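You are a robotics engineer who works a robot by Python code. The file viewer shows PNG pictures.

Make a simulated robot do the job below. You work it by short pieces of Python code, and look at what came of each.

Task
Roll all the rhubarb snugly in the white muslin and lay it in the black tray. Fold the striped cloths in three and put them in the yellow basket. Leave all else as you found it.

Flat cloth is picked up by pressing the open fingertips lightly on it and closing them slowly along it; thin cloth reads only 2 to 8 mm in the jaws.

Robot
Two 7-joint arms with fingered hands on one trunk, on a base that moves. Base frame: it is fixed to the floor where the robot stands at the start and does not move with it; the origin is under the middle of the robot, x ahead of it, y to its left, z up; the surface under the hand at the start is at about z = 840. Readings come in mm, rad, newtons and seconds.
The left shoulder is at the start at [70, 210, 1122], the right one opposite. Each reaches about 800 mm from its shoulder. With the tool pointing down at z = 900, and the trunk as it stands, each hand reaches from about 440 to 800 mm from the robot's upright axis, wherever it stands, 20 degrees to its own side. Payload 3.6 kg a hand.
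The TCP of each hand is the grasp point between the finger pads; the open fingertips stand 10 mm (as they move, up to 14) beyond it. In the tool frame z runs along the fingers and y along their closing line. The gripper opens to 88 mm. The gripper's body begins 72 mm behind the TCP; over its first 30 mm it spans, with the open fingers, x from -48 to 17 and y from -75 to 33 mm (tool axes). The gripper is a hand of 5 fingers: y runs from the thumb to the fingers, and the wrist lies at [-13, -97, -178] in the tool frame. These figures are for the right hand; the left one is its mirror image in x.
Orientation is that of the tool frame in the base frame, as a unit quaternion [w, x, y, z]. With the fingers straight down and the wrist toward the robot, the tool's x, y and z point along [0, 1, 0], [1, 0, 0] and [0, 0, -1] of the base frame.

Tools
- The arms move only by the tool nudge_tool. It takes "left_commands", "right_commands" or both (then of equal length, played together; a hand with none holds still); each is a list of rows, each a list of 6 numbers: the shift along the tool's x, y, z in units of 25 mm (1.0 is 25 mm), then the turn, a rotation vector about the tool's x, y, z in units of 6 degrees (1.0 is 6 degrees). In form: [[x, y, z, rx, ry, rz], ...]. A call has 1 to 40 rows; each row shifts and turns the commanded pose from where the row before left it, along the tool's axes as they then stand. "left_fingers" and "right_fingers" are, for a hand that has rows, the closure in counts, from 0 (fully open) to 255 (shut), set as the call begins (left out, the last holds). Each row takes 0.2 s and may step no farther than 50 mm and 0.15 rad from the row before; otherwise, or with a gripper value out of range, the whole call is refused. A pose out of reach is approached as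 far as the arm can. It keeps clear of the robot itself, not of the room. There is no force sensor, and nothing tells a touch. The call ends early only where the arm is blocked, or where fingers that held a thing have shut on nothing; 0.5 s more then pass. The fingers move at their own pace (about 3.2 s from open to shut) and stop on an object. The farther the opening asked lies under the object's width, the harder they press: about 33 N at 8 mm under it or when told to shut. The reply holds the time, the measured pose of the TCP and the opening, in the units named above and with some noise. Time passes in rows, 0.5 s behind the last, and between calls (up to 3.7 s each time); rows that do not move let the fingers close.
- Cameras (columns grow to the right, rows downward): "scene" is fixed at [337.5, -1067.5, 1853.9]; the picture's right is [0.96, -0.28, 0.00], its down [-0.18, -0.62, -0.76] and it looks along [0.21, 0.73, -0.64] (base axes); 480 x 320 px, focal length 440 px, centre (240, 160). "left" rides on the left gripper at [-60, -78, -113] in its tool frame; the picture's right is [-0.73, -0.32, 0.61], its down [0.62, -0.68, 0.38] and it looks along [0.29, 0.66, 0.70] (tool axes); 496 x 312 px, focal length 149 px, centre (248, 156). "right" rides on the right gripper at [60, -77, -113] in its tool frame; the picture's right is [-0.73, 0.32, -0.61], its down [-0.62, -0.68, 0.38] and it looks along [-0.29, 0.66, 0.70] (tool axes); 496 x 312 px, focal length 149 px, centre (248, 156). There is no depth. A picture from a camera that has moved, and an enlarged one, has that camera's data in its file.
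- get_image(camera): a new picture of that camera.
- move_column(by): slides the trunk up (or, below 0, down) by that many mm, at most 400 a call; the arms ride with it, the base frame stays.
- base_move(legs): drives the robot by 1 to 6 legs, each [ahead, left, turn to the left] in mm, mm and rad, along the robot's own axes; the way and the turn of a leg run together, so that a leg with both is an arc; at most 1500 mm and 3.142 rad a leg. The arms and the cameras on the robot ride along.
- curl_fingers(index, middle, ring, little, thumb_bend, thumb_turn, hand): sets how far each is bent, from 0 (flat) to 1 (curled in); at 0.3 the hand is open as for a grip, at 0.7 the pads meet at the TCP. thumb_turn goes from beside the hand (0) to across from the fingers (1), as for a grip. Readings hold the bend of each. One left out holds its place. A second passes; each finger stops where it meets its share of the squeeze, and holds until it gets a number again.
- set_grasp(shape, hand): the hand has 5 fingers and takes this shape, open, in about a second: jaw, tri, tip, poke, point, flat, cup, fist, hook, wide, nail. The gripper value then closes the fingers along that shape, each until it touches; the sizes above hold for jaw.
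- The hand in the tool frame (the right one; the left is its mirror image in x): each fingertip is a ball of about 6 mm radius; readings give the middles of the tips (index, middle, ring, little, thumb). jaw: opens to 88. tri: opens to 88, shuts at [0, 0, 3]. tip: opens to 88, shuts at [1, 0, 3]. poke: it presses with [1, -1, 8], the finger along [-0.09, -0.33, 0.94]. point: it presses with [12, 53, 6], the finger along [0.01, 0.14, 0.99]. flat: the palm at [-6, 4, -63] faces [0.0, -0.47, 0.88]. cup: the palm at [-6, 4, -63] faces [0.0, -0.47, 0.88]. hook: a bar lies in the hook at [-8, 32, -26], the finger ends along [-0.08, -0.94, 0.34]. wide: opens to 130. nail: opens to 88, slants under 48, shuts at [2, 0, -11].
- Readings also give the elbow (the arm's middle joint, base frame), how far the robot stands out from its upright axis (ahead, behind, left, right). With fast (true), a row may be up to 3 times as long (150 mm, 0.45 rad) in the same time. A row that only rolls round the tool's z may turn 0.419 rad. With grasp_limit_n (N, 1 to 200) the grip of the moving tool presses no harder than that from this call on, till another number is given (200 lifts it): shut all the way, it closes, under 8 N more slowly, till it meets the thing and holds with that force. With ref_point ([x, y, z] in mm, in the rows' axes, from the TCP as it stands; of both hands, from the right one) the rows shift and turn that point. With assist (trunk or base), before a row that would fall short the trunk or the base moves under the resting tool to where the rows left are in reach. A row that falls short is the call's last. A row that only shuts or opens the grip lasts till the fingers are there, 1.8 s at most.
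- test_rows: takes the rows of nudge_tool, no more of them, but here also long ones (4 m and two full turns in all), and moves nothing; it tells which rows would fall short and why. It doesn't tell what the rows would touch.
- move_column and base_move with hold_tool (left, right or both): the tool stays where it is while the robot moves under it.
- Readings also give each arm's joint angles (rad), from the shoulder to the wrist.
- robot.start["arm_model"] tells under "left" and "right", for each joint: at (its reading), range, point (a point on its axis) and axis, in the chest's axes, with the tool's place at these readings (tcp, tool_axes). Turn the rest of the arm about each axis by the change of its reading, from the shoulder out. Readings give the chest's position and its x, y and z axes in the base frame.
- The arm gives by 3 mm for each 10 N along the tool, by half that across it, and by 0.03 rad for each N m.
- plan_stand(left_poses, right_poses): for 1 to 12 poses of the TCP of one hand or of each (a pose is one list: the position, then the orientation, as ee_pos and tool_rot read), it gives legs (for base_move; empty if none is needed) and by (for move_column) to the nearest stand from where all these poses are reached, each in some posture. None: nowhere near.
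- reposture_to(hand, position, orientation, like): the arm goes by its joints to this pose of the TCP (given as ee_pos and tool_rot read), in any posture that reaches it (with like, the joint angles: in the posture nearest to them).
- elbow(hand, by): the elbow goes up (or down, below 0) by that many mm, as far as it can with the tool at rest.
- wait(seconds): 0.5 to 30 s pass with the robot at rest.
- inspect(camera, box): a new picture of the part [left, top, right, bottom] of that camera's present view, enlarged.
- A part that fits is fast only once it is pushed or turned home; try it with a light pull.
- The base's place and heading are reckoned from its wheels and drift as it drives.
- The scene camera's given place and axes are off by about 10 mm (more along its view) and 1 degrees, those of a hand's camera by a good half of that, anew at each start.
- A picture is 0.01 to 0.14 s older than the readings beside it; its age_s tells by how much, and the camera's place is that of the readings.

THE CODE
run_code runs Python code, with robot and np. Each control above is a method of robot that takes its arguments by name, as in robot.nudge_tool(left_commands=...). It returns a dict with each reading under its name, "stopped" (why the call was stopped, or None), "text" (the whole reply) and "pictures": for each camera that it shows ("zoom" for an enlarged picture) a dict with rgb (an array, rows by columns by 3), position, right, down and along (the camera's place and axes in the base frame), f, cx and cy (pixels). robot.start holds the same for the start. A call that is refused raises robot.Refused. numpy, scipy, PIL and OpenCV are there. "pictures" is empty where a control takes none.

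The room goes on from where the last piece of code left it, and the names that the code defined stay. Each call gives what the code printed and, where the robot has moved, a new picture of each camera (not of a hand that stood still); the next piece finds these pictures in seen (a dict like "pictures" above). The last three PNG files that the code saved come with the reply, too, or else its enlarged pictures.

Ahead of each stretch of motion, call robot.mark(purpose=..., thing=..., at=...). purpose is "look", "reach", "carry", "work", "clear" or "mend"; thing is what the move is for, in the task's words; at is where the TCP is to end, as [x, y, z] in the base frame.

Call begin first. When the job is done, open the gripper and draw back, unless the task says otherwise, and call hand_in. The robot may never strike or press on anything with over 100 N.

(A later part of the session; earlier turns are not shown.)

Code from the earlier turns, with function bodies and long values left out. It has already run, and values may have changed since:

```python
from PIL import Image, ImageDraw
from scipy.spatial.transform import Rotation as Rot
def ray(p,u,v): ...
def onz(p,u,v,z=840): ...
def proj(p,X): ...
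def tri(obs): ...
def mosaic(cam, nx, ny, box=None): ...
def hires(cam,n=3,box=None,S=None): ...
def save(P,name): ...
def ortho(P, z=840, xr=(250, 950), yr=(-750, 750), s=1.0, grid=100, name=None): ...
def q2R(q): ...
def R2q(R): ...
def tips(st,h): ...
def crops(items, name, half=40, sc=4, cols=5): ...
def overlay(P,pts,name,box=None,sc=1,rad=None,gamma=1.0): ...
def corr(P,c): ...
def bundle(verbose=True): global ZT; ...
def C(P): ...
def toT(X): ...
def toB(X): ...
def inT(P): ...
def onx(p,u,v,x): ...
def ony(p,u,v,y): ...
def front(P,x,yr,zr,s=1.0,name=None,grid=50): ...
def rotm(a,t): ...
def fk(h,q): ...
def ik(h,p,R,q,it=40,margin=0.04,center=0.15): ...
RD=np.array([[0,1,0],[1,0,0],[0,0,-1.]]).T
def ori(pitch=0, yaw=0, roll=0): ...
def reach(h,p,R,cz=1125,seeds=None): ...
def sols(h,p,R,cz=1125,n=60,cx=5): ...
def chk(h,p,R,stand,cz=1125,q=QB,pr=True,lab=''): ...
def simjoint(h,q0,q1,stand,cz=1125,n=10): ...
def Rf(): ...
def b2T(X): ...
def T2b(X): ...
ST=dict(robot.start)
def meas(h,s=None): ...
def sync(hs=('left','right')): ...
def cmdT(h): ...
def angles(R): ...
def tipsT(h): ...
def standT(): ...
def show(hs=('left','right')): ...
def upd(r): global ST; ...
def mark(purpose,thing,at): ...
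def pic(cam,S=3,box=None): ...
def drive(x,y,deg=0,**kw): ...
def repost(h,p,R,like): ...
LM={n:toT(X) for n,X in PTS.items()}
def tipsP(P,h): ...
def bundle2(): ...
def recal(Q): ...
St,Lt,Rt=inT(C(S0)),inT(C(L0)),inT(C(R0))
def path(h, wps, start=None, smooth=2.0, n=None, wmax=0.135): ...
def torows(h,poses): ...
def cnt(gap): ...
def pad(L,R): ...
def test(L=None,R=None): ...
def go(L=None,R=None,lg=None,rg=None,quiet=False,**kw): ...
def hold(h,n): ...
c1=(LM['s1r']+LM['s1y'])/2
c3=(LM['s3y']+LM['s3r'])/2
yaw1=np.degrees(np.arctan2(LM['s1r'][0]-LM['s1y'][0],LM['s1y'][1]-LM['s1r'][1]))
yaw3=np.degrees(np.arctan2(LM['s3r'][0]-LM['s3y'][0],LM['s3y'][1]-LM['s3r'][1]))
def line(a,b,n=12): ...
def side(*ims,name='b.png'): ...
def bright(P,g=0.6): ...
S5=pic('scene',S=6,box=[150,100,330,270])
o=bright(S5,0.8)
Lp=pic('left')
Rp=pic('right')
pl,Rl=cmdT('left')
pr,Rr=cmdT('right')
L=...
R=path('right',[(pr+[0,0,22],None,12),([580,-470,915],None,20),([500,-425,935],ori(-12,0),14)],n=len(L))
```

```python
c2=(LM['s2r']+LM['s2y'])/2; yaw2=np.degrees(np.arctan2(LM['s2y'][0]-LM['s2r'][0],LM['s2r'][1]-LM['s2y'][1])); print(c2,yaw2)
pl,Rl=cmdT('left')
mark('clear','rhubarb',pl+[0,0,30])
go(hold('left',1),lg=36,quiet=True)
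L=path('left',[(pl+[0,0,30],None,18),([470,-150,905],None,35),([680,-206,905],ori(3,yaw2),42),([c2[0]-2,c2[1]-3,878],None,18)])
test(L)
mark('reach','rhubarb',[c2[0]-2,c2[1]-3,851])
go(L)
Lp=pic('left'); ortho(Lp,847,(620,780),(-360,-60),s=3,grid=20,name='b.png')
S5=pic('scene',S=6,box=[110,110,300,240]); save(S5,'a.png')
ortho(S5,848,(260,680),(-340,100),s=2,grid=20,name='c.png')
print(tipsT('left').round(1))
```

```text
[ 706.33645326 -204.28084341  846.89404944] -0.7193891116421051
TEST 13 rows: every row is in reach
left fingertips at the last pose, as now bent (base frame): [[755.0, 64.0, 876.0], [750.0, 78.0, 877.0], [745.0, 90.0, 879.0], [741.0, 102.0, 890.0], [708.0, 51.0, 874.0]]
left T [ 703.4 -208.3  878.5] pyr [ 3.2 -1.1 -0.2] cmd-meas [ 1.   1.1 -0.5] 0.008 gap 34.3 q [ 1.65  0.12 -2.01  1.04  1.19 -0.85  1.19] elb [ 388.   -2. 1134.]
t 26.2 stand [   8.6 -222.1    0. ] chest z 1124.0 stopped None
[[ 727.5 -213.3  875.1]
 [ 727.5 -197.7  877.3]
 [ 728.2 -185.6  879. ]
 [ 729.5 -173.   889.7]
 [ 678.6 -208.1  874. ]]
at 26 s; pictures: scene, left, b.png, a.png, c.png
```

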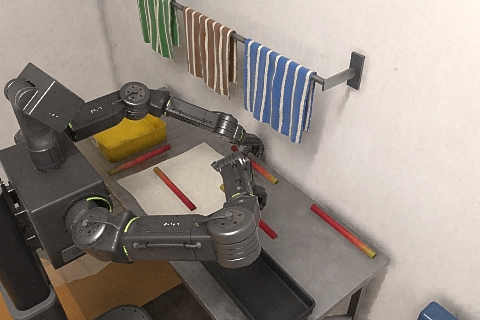

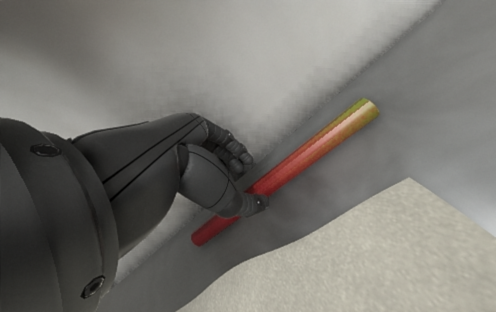

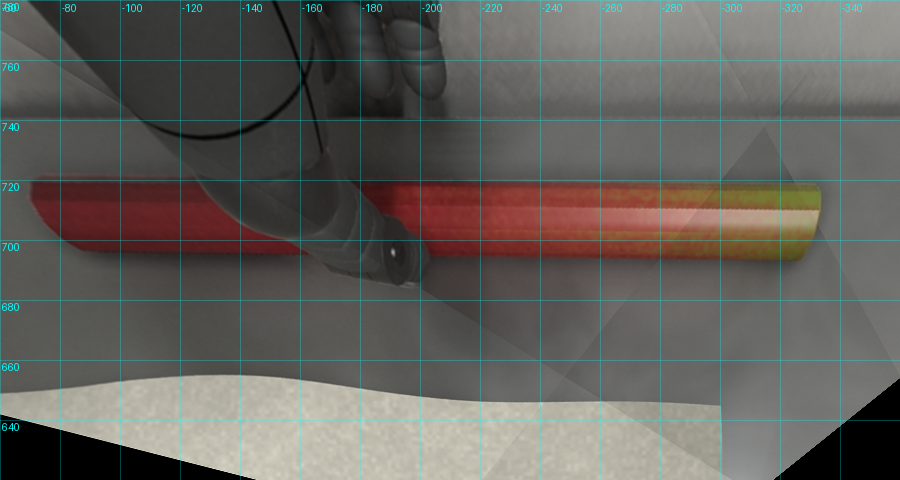

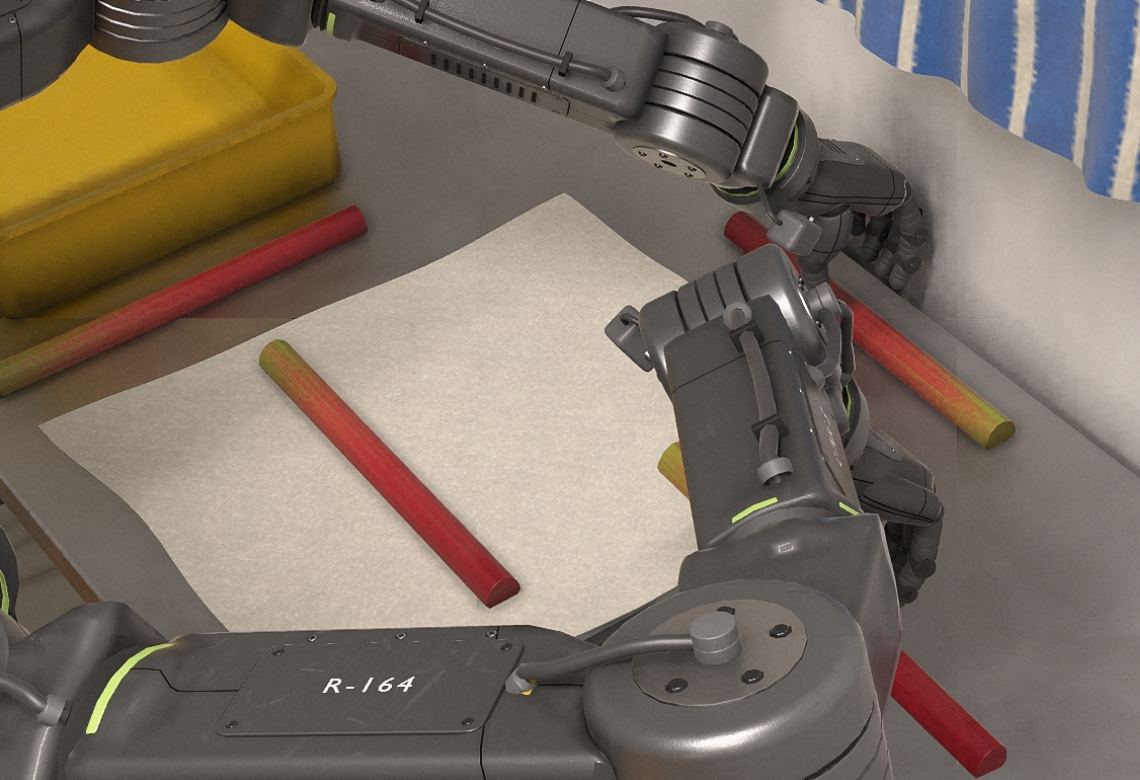

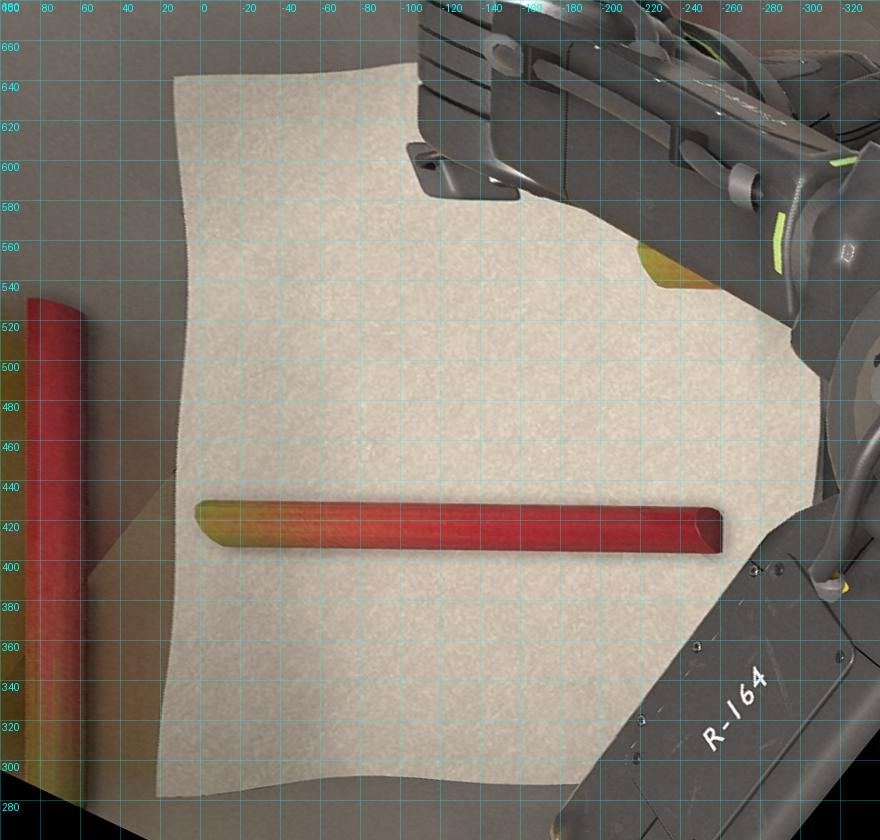

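```python
L=path('left',[([706,-207,849],ori(2,-0.7),14)],smooth=1)
go(L,quiet=True)
go(hold('left',1),lg=0,grasp_limit_n=10)
print(tipsT('left').round(1))
Lp=pic('left'); ortho(Lp,847,(660,760),(-360,-60),s=4,grid=20,name='b.png')
```

```text
left T [ 704.9 -207.7  850.9] pyr [ 2.3 -1.1 -0.1] cmd-meas [ 1.1  0.7 -1.9] 0.009 gap 14.7 q [ 1.59  0.1  -2.01  0.96  1.18 -0.82  1.16] elb [ 389.  -10. 1114.]
t 29.2 stand [   8.6 -222.1    0. ] chest z 1124.0 stopped None
[[ 715.  -213.8  848. ]
 [ 716.4 -198.8  848.7]
 [ 714.5 -184.6  850.2]
 [ 710.7 -171.6  861.2]
 [ 687.6 -206.9  846.9]]
at 29 s; pictures: scene, left, b.png
```

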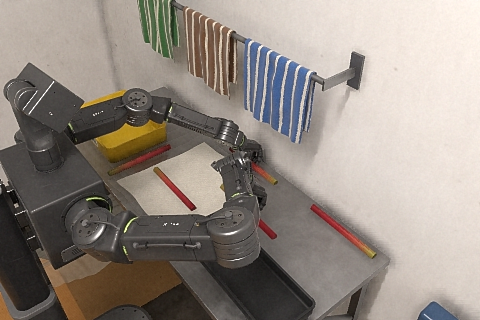

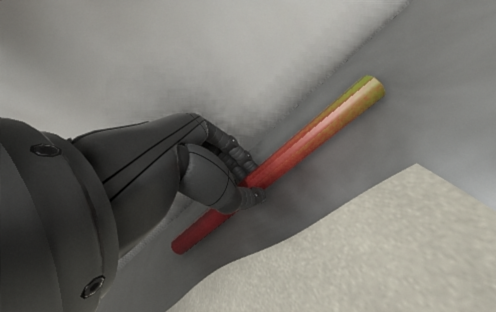

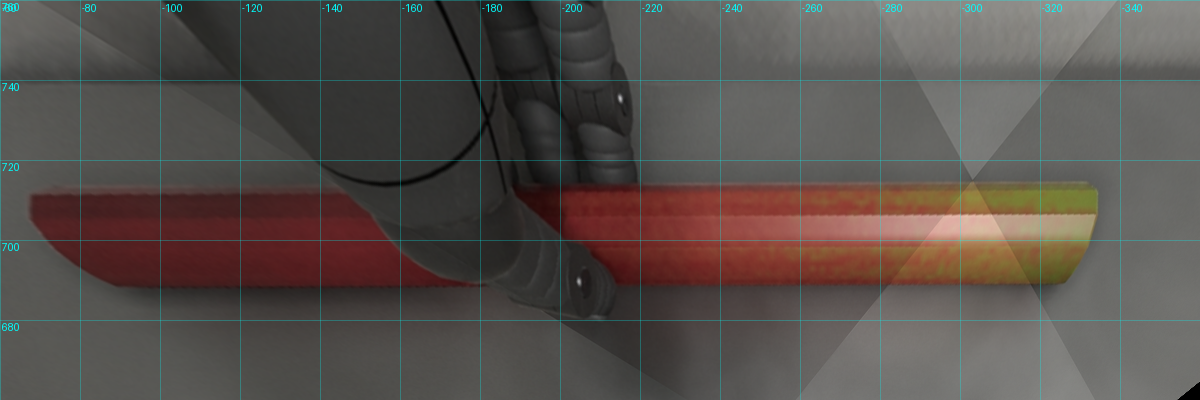

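```python
pl,Rl=cmdT('left')
L=path('left',[(pl+[-5,0,22],None,12),([660,-200,900],None,35),([475,-141,900],ori(-20,-1.8),42),([450,-138,875],None,20),([448,-138,856.5],None,9)])
test(L)
mark('carry','rhubarb',[448,-138,856.5])
go(L)
print(tipsT('left').round(1))
S5=pic('scene',S=6,box=[110,130,270,237]); save(S5,'a.png')
```

```text
TEST 14 rows: every row is in reach
left fingertips at the last pose, as now bent (base frame): [[477.0, 30.0, 850.0], [473.0, 45.0, 849.0], [467.0, 58.0, 852.0], [463.0, 70.0, 863.0], [450.0, 27.0, 859.0]]
left T [ 447.4 -137.2  856.3] pyr [-19.9  -2.   -0. ] cmd-meas [ 0.6 -0.8  0.2] 0.003 gap 12.7 q [ 1.82  0.58 -2.08  2.06  1.25 -1.11  1.53] elb [ 346.  135. 1173.]
t 32.6 stand [   8.6 -222.1    0. ] chest z 1124.1 stopped None
[[ 455.3 -142.5  848.1]
 [ 457.4 -128.4  850. ]
 [ 455.4 -114.1  852.5]
 [ 457.3 -101.4  863.9]
 [ 429.8 -137.2  860.8]]
at 33 s; pictures: scene, left, a.png
```

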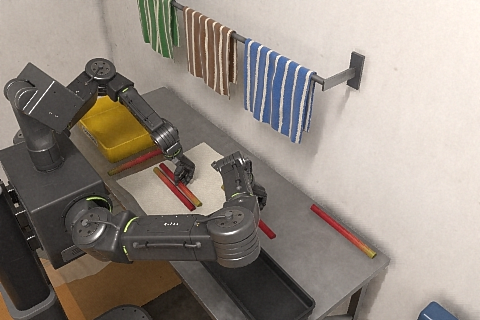

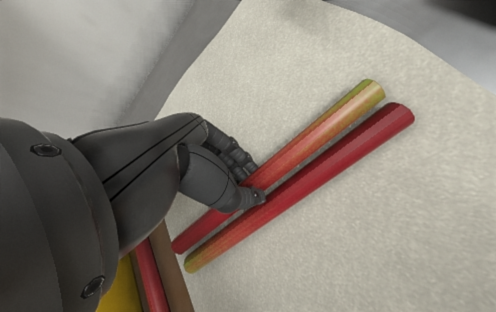

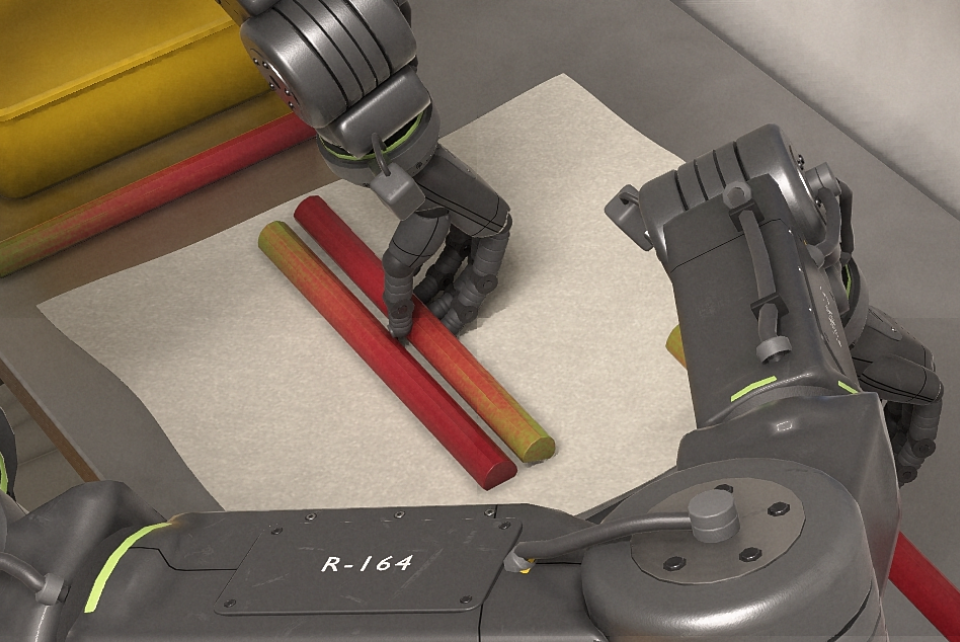

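```python
pl,Rl=cmdT('left')
mark('clear','rhubarb',[440,150,1000])
go(hold('left',1),lg=30)
S5=pic('scene',S=6,box=[110,130,270,237]); ortho(S5,848,(370,520),(-320,40),s=4,grid=20,name='c.png')
Rp=pic('right')
print(tipsT('left').round(1),ST['right_fingertips'])
```

```text
left T [ 447.4 -137.4  857. ] pyr [-19.8  -2.    0. ] cmd-meas [ 0.6 -0.6 -0.5] 0.004 gap 31.1 q [ 1.82  0.58 -2.08  2.06  1.25 -1.11  1.53] elb [ 345.  136. 1174.]
t 34.5 stand [   8.6 -222.1    0. ] chest z 1124.1 stopped None
[[ 464.8 -142.7  848.1]
 [ 467.3 -129.2  847.3]
 [ 467.5 -113.5  850.1]
 [ 473.1 -102.9  858.5]
 [ 425.  -136.3  863.4]] [[5.3, 9.0, 2.7], [-10.5, 9.0, 1.8], [-23.3, 6.3, 0.3], [-35.4, 6.3, -10.2], [1.6, -17.1, 3.2]]
at 34 s; pictures: scene, left, c.png
```

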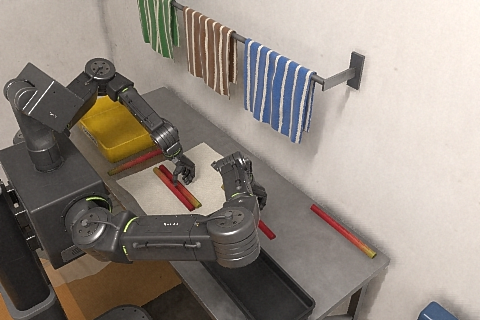

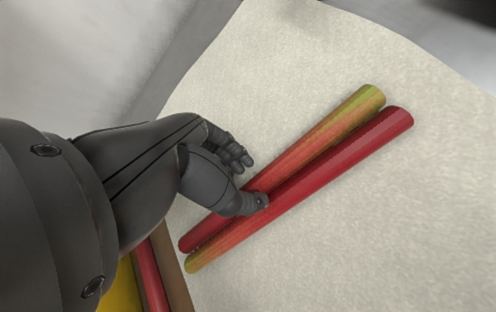

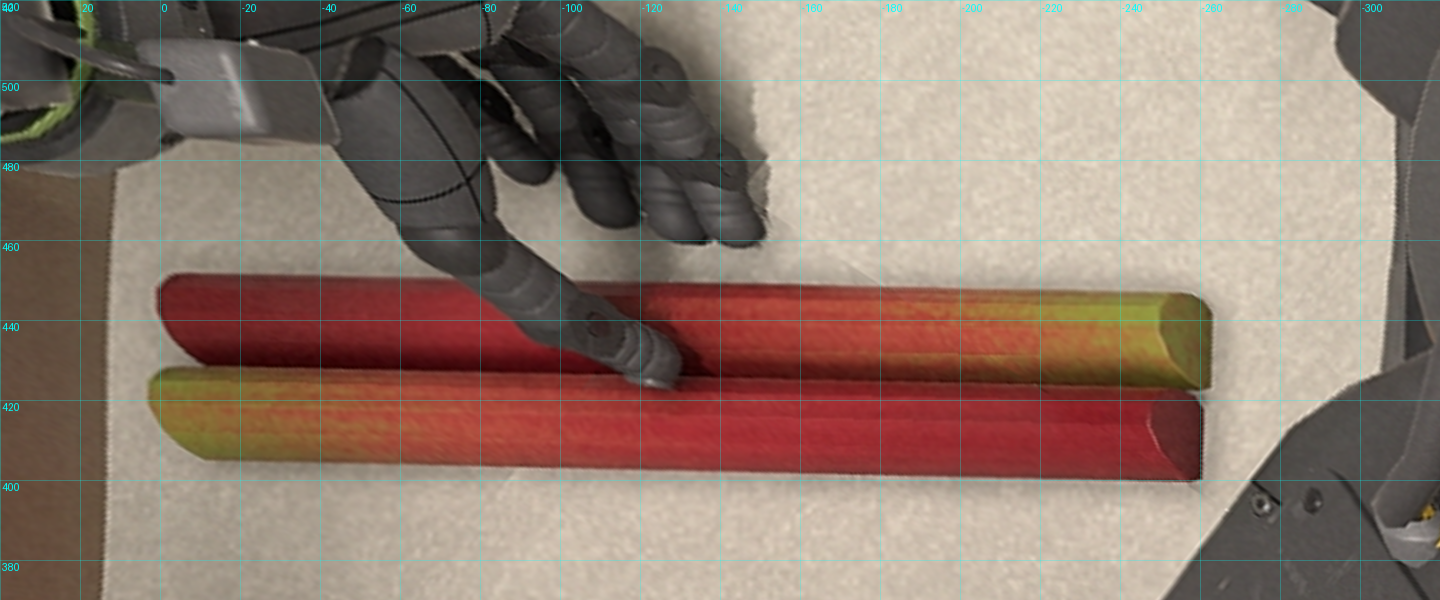

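```python
def intool(P,h):
    p,R=meas(h,P['st']); Q=dict(P); M=RD@R.T   # as if the tool stood straight down at the origin
    Q['position']=M@(P['position']-p)
    for k in ['right','down','along']: Q[k]=M@P[k]
    return Q
ortho(intool(Rp,'right'),-4,(-50,50),(-160,160),s=4,grid=20,name='c.png')
```

```text
at 34 s; pictures: c.png
```

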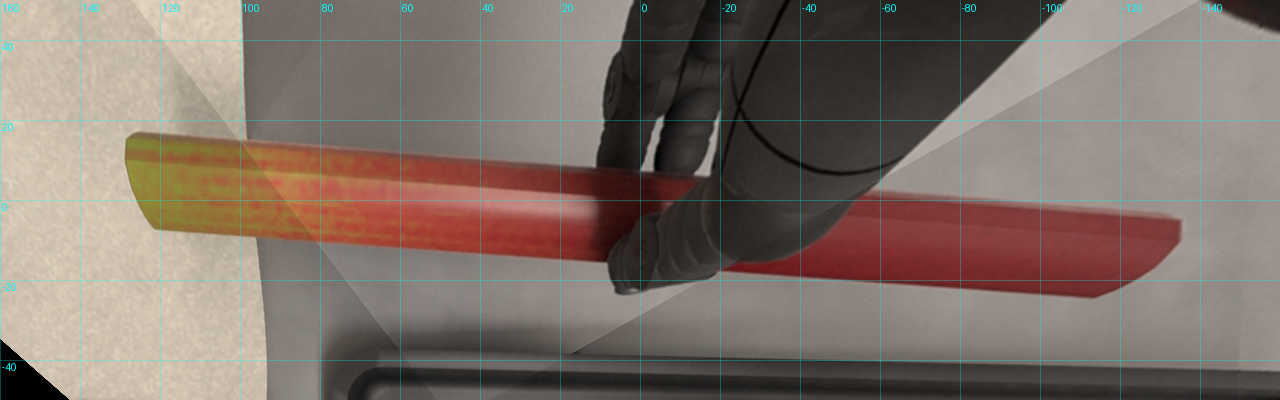

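```python
def spin(R,deg): return R@Rot.from_euler('z',-deg,degrees=True).as_matrix()
pl,Rl=cmdT('left')
L=path('left',[(pl+[8,0,30],None,15),([455,-60,950],ori(-15,0),45),([450,150,1000],ori(-8,0),45)])
Rt3=spin(ori(-22,-1.2),4.3)
R=path('right',[('hold',2),([480,-200,915],Rt3,38),([472,-135,880],None,25),([469.5,-133,857],None,9)])
test(L,R)
mark('carry','rhubarb',[469.5,-133,857])
go(L,R)
print(tipsT('right').round(1))
Rp=pic('right');ortho(Rp,848,(370,520),(-320,40),s=4,grid=20,name='c.png')
```

```text
TEST 16 rows: every row is in reach
left fingertips at the last pose, as now bent (base frame): [[385.0, 305.0, 993.0], [381.0, 319.0, 993.0], [376.0, 333.0, 996.0], [375.0, 344.0, 1006.0], [343.0, 295.0, 1000.0]]
right fingertips at the last pose, as now bent (base frame): [[491.0, 53.0, 851.0], [497.0, 39.0, 851.0], [502.0, 27.0, 854.0], [509.0, 17.0, 863.0], [471.0, 39.0, 861.0]]
left T [449.6 150.9 998.8] pyr [-7.9  0.  -0. ] cmd-meas [ 0.4 -0.9  1.2] 0.001 gap 30.4 q [ 2.2   1.53 -1.98  2.1   1.42 -1.31  0.59] elb [ 119.  293. 1133.]
right T [ 470.2 -134.1  857.3] pyr [-22.    3.    1.6] cmd-meas [-0.7  1.1 -0.3] 0.005 gap 11.0 q [ 1.72  0.06 -1.95  1.57  1.45 -1.15  1.52] elb [ 386. -424. 1156.]
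t 39.0 stand [   8.6 -222.1    0. ] chest z 1123.5 stopped None
[[ 477.2 -128.3  851.6]
 [ 478.4 -144.   852. ]
 [ 477.4 -156.2  852.9]
 [ 481.7 -169.1  863.4]
 [ 453.  -135.5  861.3]]
at 39 s; pictures: scene, right, left, c.png
```

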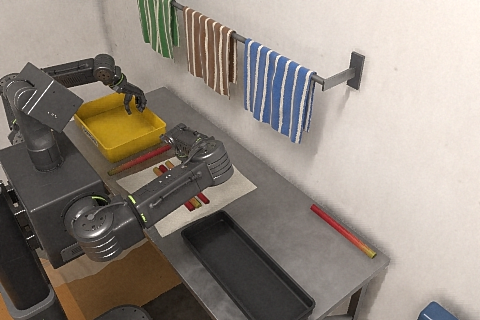

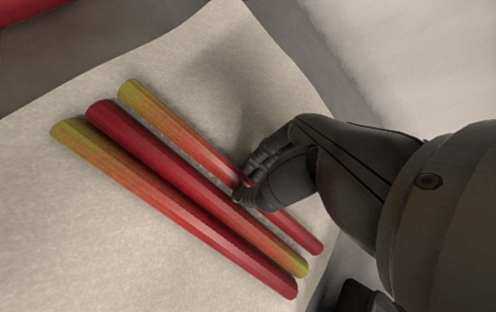

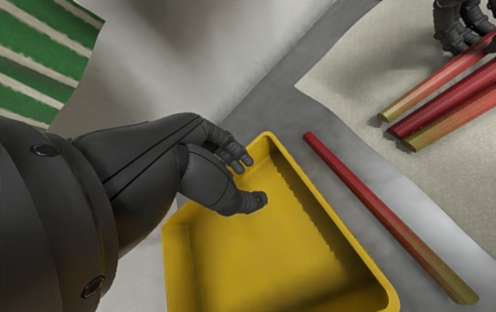

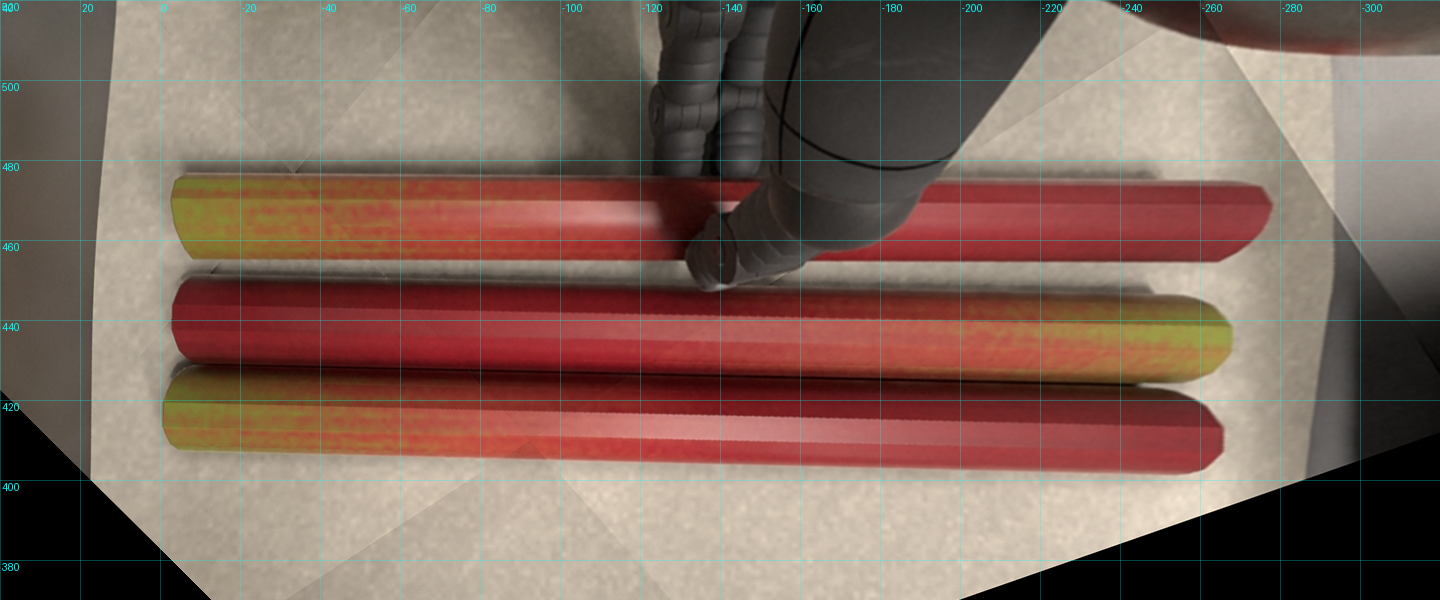

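```python
pr,Rr=cmdT('right')
go(R=path('right',[(pr+[-2.5,0,-2],None,5)],smooth=0.5),quiet=True)
pr,Rr=cmdT('right')
mark('clear','rhubarb',pr+[8,0,30])
go(R=hold('right',1),rg=32,quiet=True)
c4=(LM['s4r']+LM['s4y'])/2
R=path('right',[(pr+[8,0,30],None,15),([530,-230,925],None,45),([690,-590,915],ori(6,-0.5),45),([709,-606,880],None,18)])
test(R=R)
mark('reach','rhubarb',[711,-606,851])
go(R=R)
print(tipsT('right').round(1))
Rp=pic('right');ortho(Rp,847,(660,780),(-760,-460),s=4,grid=20,name='c.png')
S5=pic('scene',S=6,box=[270,150,400,270]); save(S5,'a.png')
S6_=pic('scene',S=6,box=[110,130,270,237]); ortho(S6_,848,(370,520),(-320,40),s=4,grid=20,name='b.png')
```

```text
TEST 18 rows: every row is in reach
right fingertips at the last pose, as now bent (base frame): [[899.0, -298.0, 879.0], [904.0, -311.0, 879.0], [910.0, -323.0, 882.0], [915.0, -336.0, 892.0], [859.0, -318.0, 875.0]]
right T [ 708.7 -607.8  880.4] pyr [ 6.2 -0.5 -0.1] cmd-meas [ 0.3  1.8 -0.4] 0.003 gap 32.4 q [ 1.61  0.82 -1.94  1.02  1.55 -0.55  0.32] elb [ 310. -639. 1119.]
t 46.0 stand [   8.5 -222.2    0. ] chest z 1124.8 stopped None
[[ 730.8 -603.4  878.9]
 [ 728.8 -617.5  880. ]
 [ 731.4 -631.2  883. ]
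 [ 731.6 -644.5  894. ]
 [ 686.3 -607.4  875.1]]
at 46 s; pictures: scene, right, c.png, a.png, b.png
```

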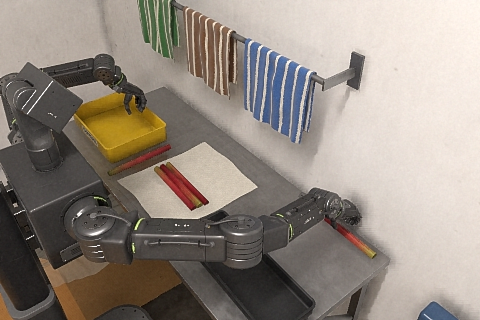

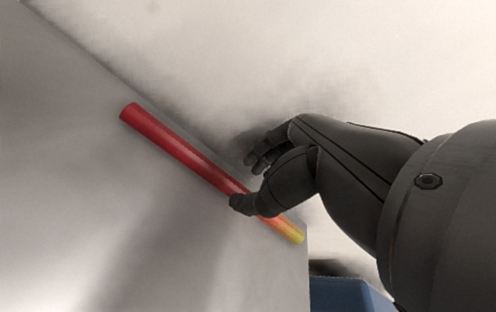

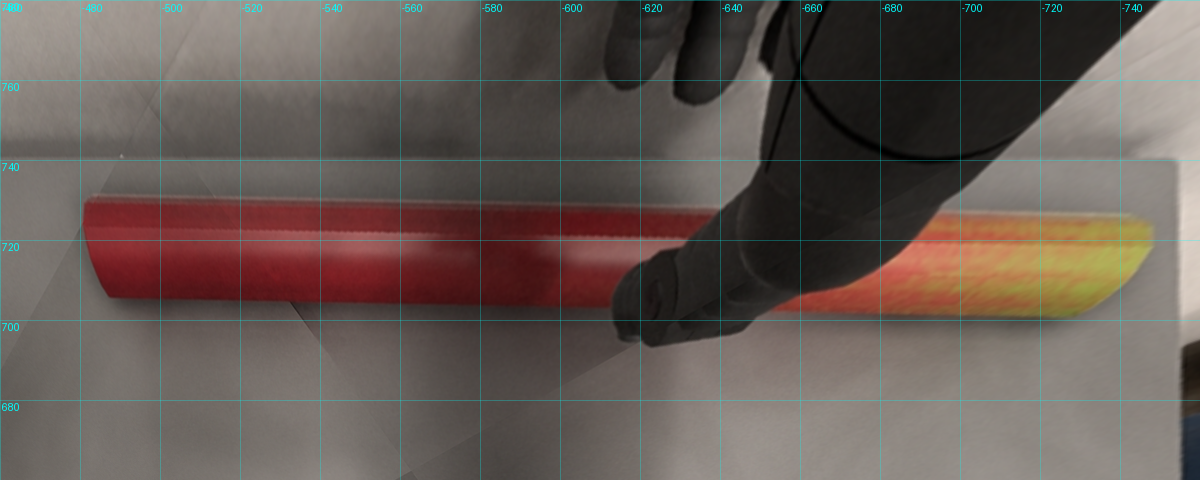

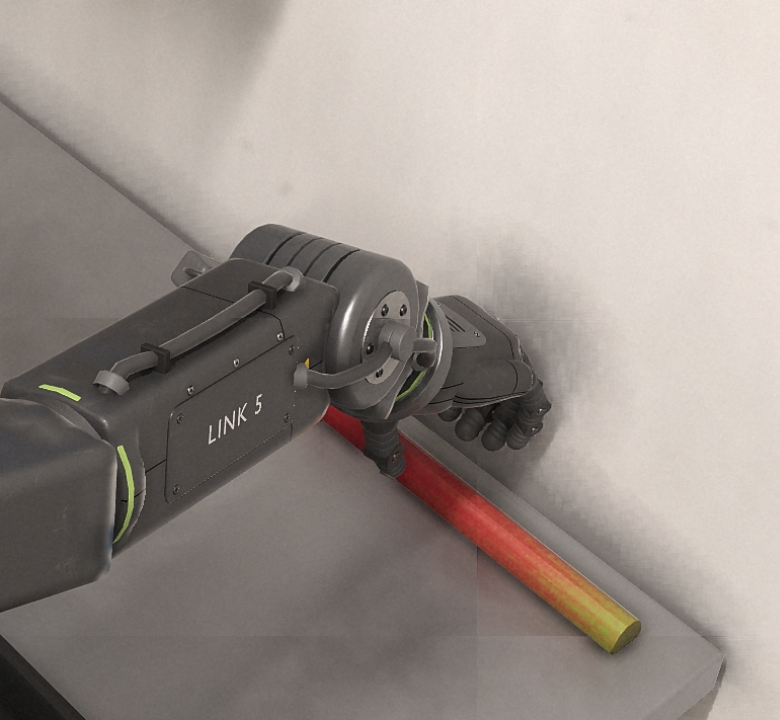

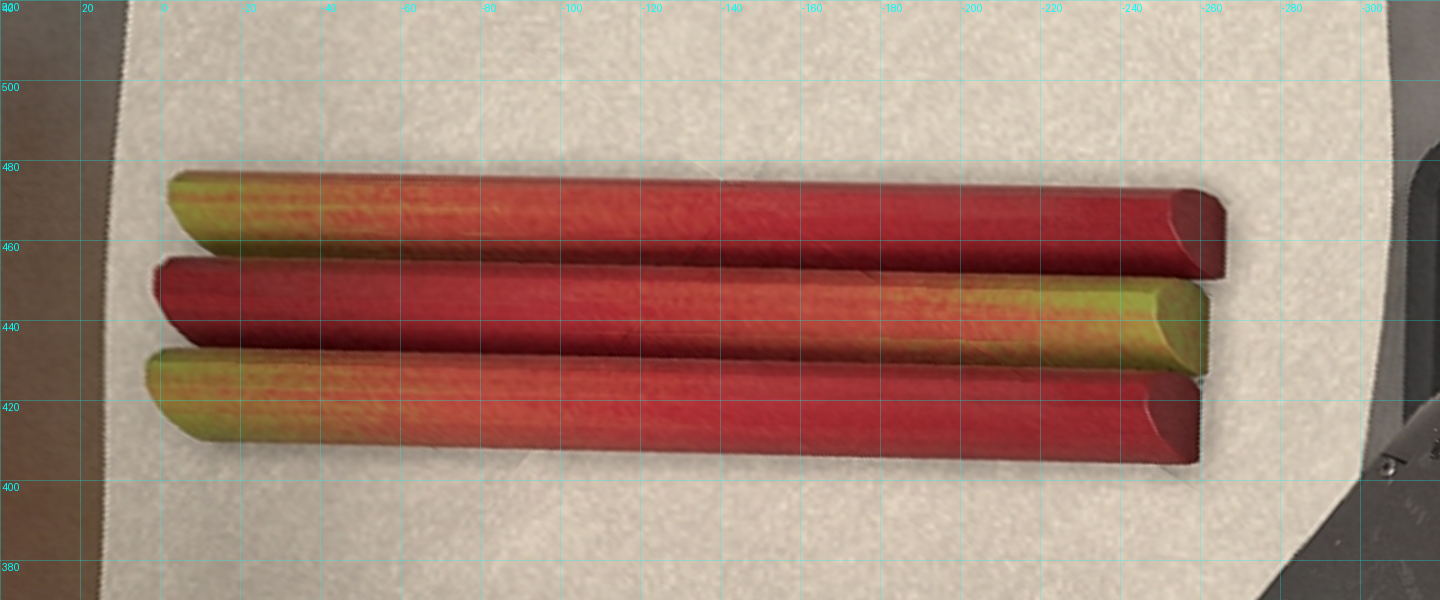

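```python
R=path('right',[([712,-605,868],ori(5,-0.5),14),([712.5,-605,850],ori(4,-0.5),12)],smooth=1)
go(R=R)
print(tipsT('right').round(1))
go(R=hold('right',1),rg=0,grasp_limit_n=10)
print(tipsT('right').round(1))
Rp=pic('right');ortho(intool(Rp,'right'),-4,(-50,50),(-160,160),s=4,grid=20,name='c.png')
```

```text
right T [ 708.9 -608.   854. ] pyr [ 5.9 -0.8 -0.1] cmd-meas [ 3.6  3.  -4. ] 0.034 gap 32.4 q [ 1.53  0.78 -1.92  0.94  1.57 -0.52  0.29] elb [ 317. -628. 1102.]
t 47.7 stand [   8.5 -222.2   -0.1] chest z 1124.8 stopped None
[[ 730.9 -603.7  852.4]
 [ 728.4 -617.9  853.1]
 [ 731.4 -631.5  856.5]
 [ 731.6 -644.8  867.5]
 [ 686.4 -607.5  848.8]]
right T [ 713.7 -607.1  850.7] pyr [ 4.3 -0.5 -0.1] cmd-meas [-1.2  2.1 -0.7] 0.005 gap 12.0 q [ 1.52  0.76 -1.91  0.91  1.61 -0.55  0.24] elb [ 320. -624. 1101.]
t 49.8 stand [   8.6 -222.1    0. ] chest z 1124.8 stopped None
[[ 723.2 -601.8  847.4]
 [ 724.  -615.7  848.7]
 [ 721.  -630.   851.2]
 [ 719.  -642.   860.6]
 [ 695.8 -606.7  847.2]]
at 50 s; pictures: scene, right, c.png
```

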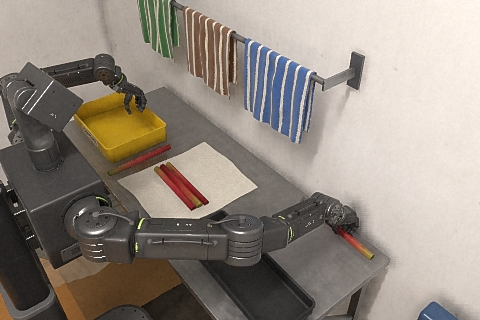

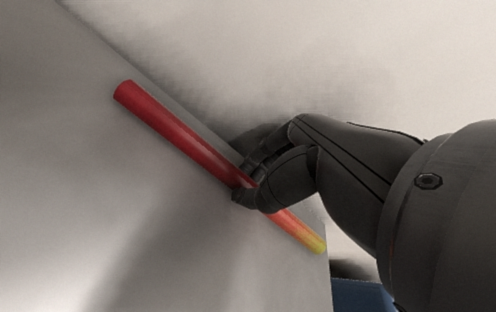

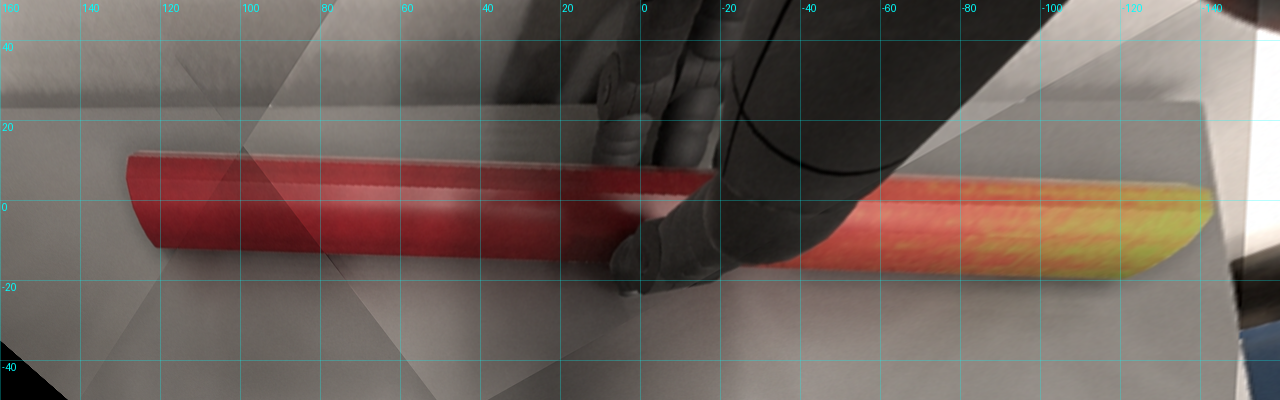

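```python
pr,Rr=cmdT('right')
Rt4=spin(ori(2,-1.2),1.8)
R=path('right',[(pr+[-10,0,22],None,12),([660,-560,915],None,35),([460,-190,920],Rt4,45),([435,-134,892],None,25),([434,-132,868.5],None,9)])
test(R=R)
mark('carry','rhubarb',[434,-132,868.5])
go(R=R)
print(tipsT('right').round(1))
Rp=pic('right');ortho(Rp,860,(370,520),(-320,40),s=4,grid=20,name='c.png')
Lp=pic('left',S=6,box=[370,20,496,170]); save(Lp,'a.png')
```

```text
TEST 21 rows: every row is in reach
right fingertips at the last pose, as now bent (base frame): [[459.0, 42.0, 865.0], [466.0, 29.0, 866.0], [469.0, 15.0, 869.0], [472.0, 3.0, 879.0], [436.0, 27.0, 865.0]]
right T [ 434.7 -132.6  869.2] pyr [2.1 0.7 0. ] cmd-meas [-0.7  0.6 -0.7] 0.003 gap 11.0 q [ 1.81 -0.02 -2.03  1.94  0.98 -1.35  2.12] elb [ 380. -400. 1182.]
t 54.4 stand [   8.6 -222.1    0. ] chest z 1124.0 stopped None
[[ 444.  -127.2  865.5]
 [ 445.1 -141.1  866.8]
 [ 443.7 -155.8  870.2]
 [ 441.1 -168.9  879.8]
 [ 416.9 -131.8  865.9]]
at 54 s; pictures: scene, right, c.png, a.png
```

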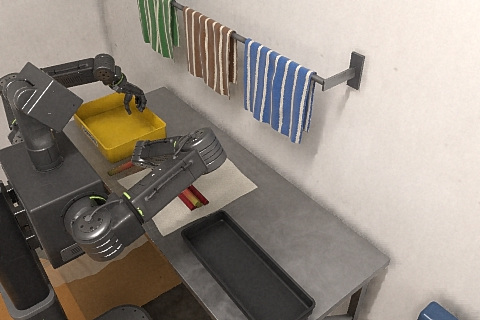

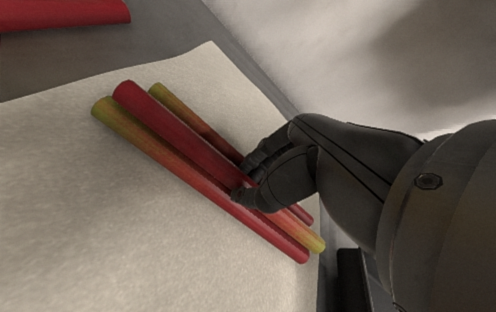

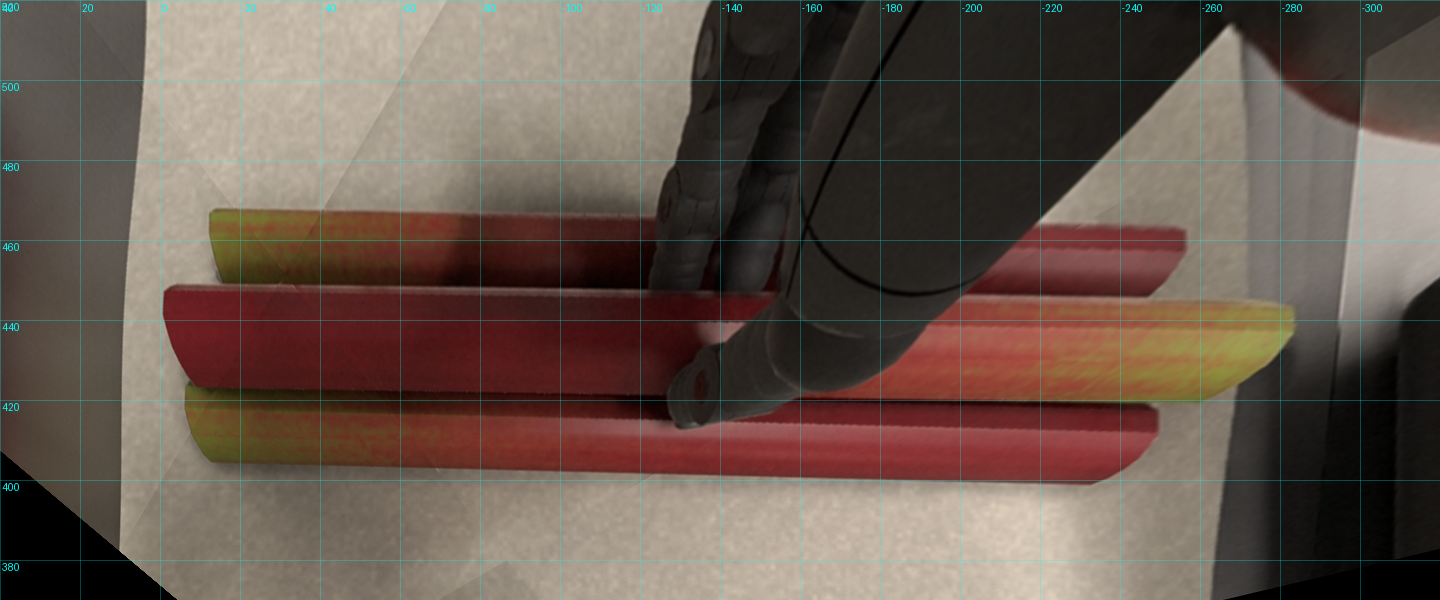

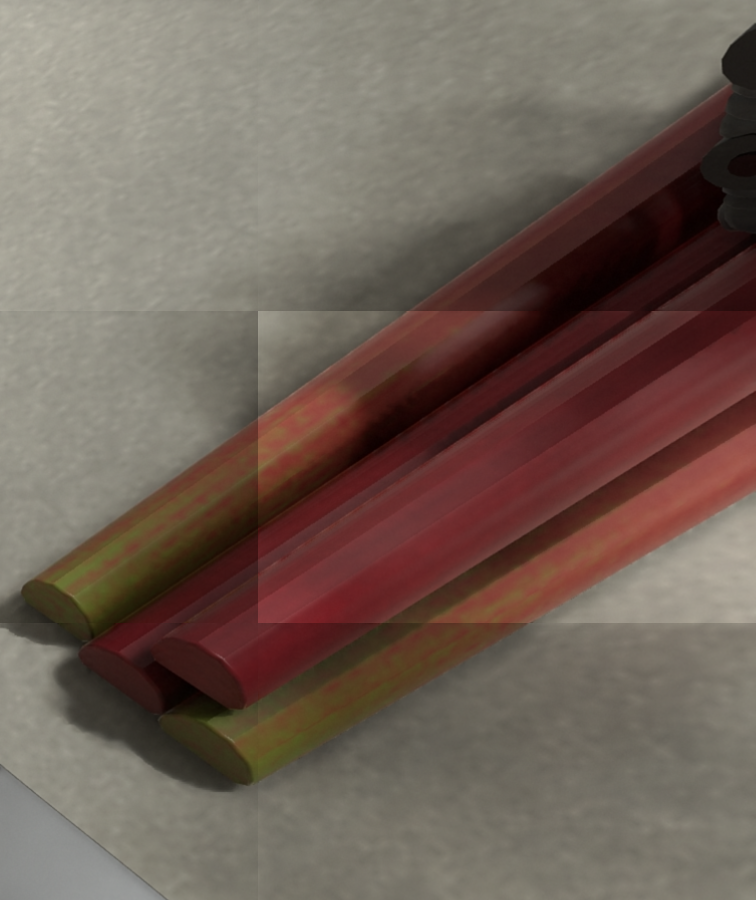

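```python
pr,Rr=cmdT('right')
mark('clear','rhubarb',pr+[0,0,30])
go(R=hold('right',1),rg=36,quiet=True)
Lp=pic('left'); a=ortho(Lp,918,(260,600),(40,300),s=2.2,grid=20); b=ortho(St,918,(260,600),(40,500),s=2.2,grid=20)
side(Image.fromarray(a),Image.fromarray(b),name='a.png')
ortho(Lp,847,(260,600),(-60,140),s=2.2,grid=20,name='b.png')
for stand in [(-90,-137),(-90,-100),(8,-222)]:
    q=np.array(ST['right_joint angles'])
    print(stand)
    for s in np.linspace(0,1,7):
        p=np.array([434,-132,900])*(1-s)+np.array([403,72,900])*s
        q,e,a=chk('right',p,ori(6*s,90*s),stand,q=q)
    chk('right',[403,72,851],ori(6,90),stand,q=q)
```

```text
(-90, -137)
 right [ 434. -132.  900.] err 0 0.00 [ 1.88  0.27 -2.07  1.83  1.06 -1.12  1.76] elbow [ 272. -402. 1202.]
 right [429. -98. 900.] err 0 0.00 [ 1.83  0.26 -2.02  1.81  1.01 -1.01  1.55] elbow [ 276. -399. 1190.]
 right [424. -64. 900.] err 0 0.00 [ 1.78  0.25 -1.96  1.77  1.01 -0.89  1.3 ] elbow [ 280. -394. 1175.]
 right [418. -30. 900.] err 0 0.00 [ 1.72  0.22 -1.91  1.69  1.1  -0.75  0.98] elbow [ 283. -384. 1161.]
 right [413.   4. 900.] err 0 0.00 [ 1.67  0.16 -1.86  1.57  1.32 -0.64  0.55] elbow [ 286. -367. 1147.]
 right [408.  38. 900.] err 0 0.00 [ 1.58  0.09 -1.76  1.4   1.62 -0.66 -0.01] elbow [ 288. -342. 1120.]
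 right [403.  72. 900.] err 0 0.00 [ 1.45 -0.04 -1.59  1.16  1.82 -0.82 -0.51] elbow [ 283. -303. 1087.]
 right [403  72 851] err 0 0.00 [ 1.34 -0.06 -1.59  1.1   1.75 -0.79 -0.57] elbow [ 277. -298. 1054.]
(-90, -100)
 right [ 434. -132.  900.] err 0 0.00 [ 1.9   0.38 -2.1   1.9   1.03 -1.1   1.74] elbow [ 263. -398. 1205.]
 right [429. -98. 900.] err 0 0.00 [ 1.84  0.38 -2.04  1.89  0.98 -0.99  1.53] elbow [ 267. -397. 1191.]
 right [424. -64. 900.] err 0 0.00 [ 1.79  0.36 -1.98  1.85  0.99 -0.87  1.27] elbow [ 272. -392. 1176.]
 right [418. -30. 900.] err 0 0.00 [ 1.74  0.33 -1.93  1.78  1.09 -0.73  0.95] elbow [ 276. -381. 1164.]
 right [413.   4. 900.] err 0 0.00 [ 1.7   0.27 -1.89  1.66  1.32 -0.61  0.53] elbow [ 282. -363. 1153.]
 right [408.  38. 900.] err 0 0.00 [ 1.61  0.2  -1.79  1.5   1.64 -0.63 -0.02] elbow [ 286. -340. 1128.]
 right [403.  72. 900.] err 0 0.00 [ 1.48  0.08 -1.62  1.29  1.84 -0.8  -0.51] elbow [ 287. -304. 1093.]
 right [403  72 851] err 0 0.00 [ 1.36  0.07 -1.62  1.24  1.77 -0.77 -0.56] elbow [ 281. -300. 1059.]
(8, -222)
 right [ 434. -132.  900.] err 0 0.00 [ 1.93 -0.01 -2.01  1.93  1.13 -1.29  2.08] elbow [ 369. -399. 1219.]
 right [429. -98. 900.] err 0 0.00 [ 1.92 -0.04 -2.    1.91  1.05 -1.15  1.9 ] elbow [ 369. -391. 1216.]
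 right [424. -64. 900.] err 0 0.00 [ 1.87 -0.05 -1.97  1.86  0.99 -1.03  1.67] elbow [ 373. -388. 1203.]
 right [418. -30. 900.] err 0 0.00 [ 1.81 -0.06 -1.93  1.78  0.98 -0.88  1.4 ] elbow [ 376. -383. 1184.]
 right [413.   4. 900.] err 0 0.00 [ 1.75 -0.1  -1.89  1.66  1.08 -0.73  1.04] elbow [ 378. -373. 1167.]
 right [408.  38. 900.] err 0 0.00 [ 1.69 -0.16 -1.86  1.5   1.35 -0.6   0.54] elbow [ 376. -354. 1150.]
 right [403.  72. 900.] err 0 0.00 [ 1.54 -0.24 -1.73  1.27  1.66 -0.67 -0.1 ] elbow [ 369. -328. 1111.]
 right [403  72 851] err 0 0.00 [ 1.41 -0.25 -1.74  1.22  1.57 -0.65 -0.13] elbow [ 364. -326. 1072.]
at 56 s; pictures: scene, right, a.png, b.png
```

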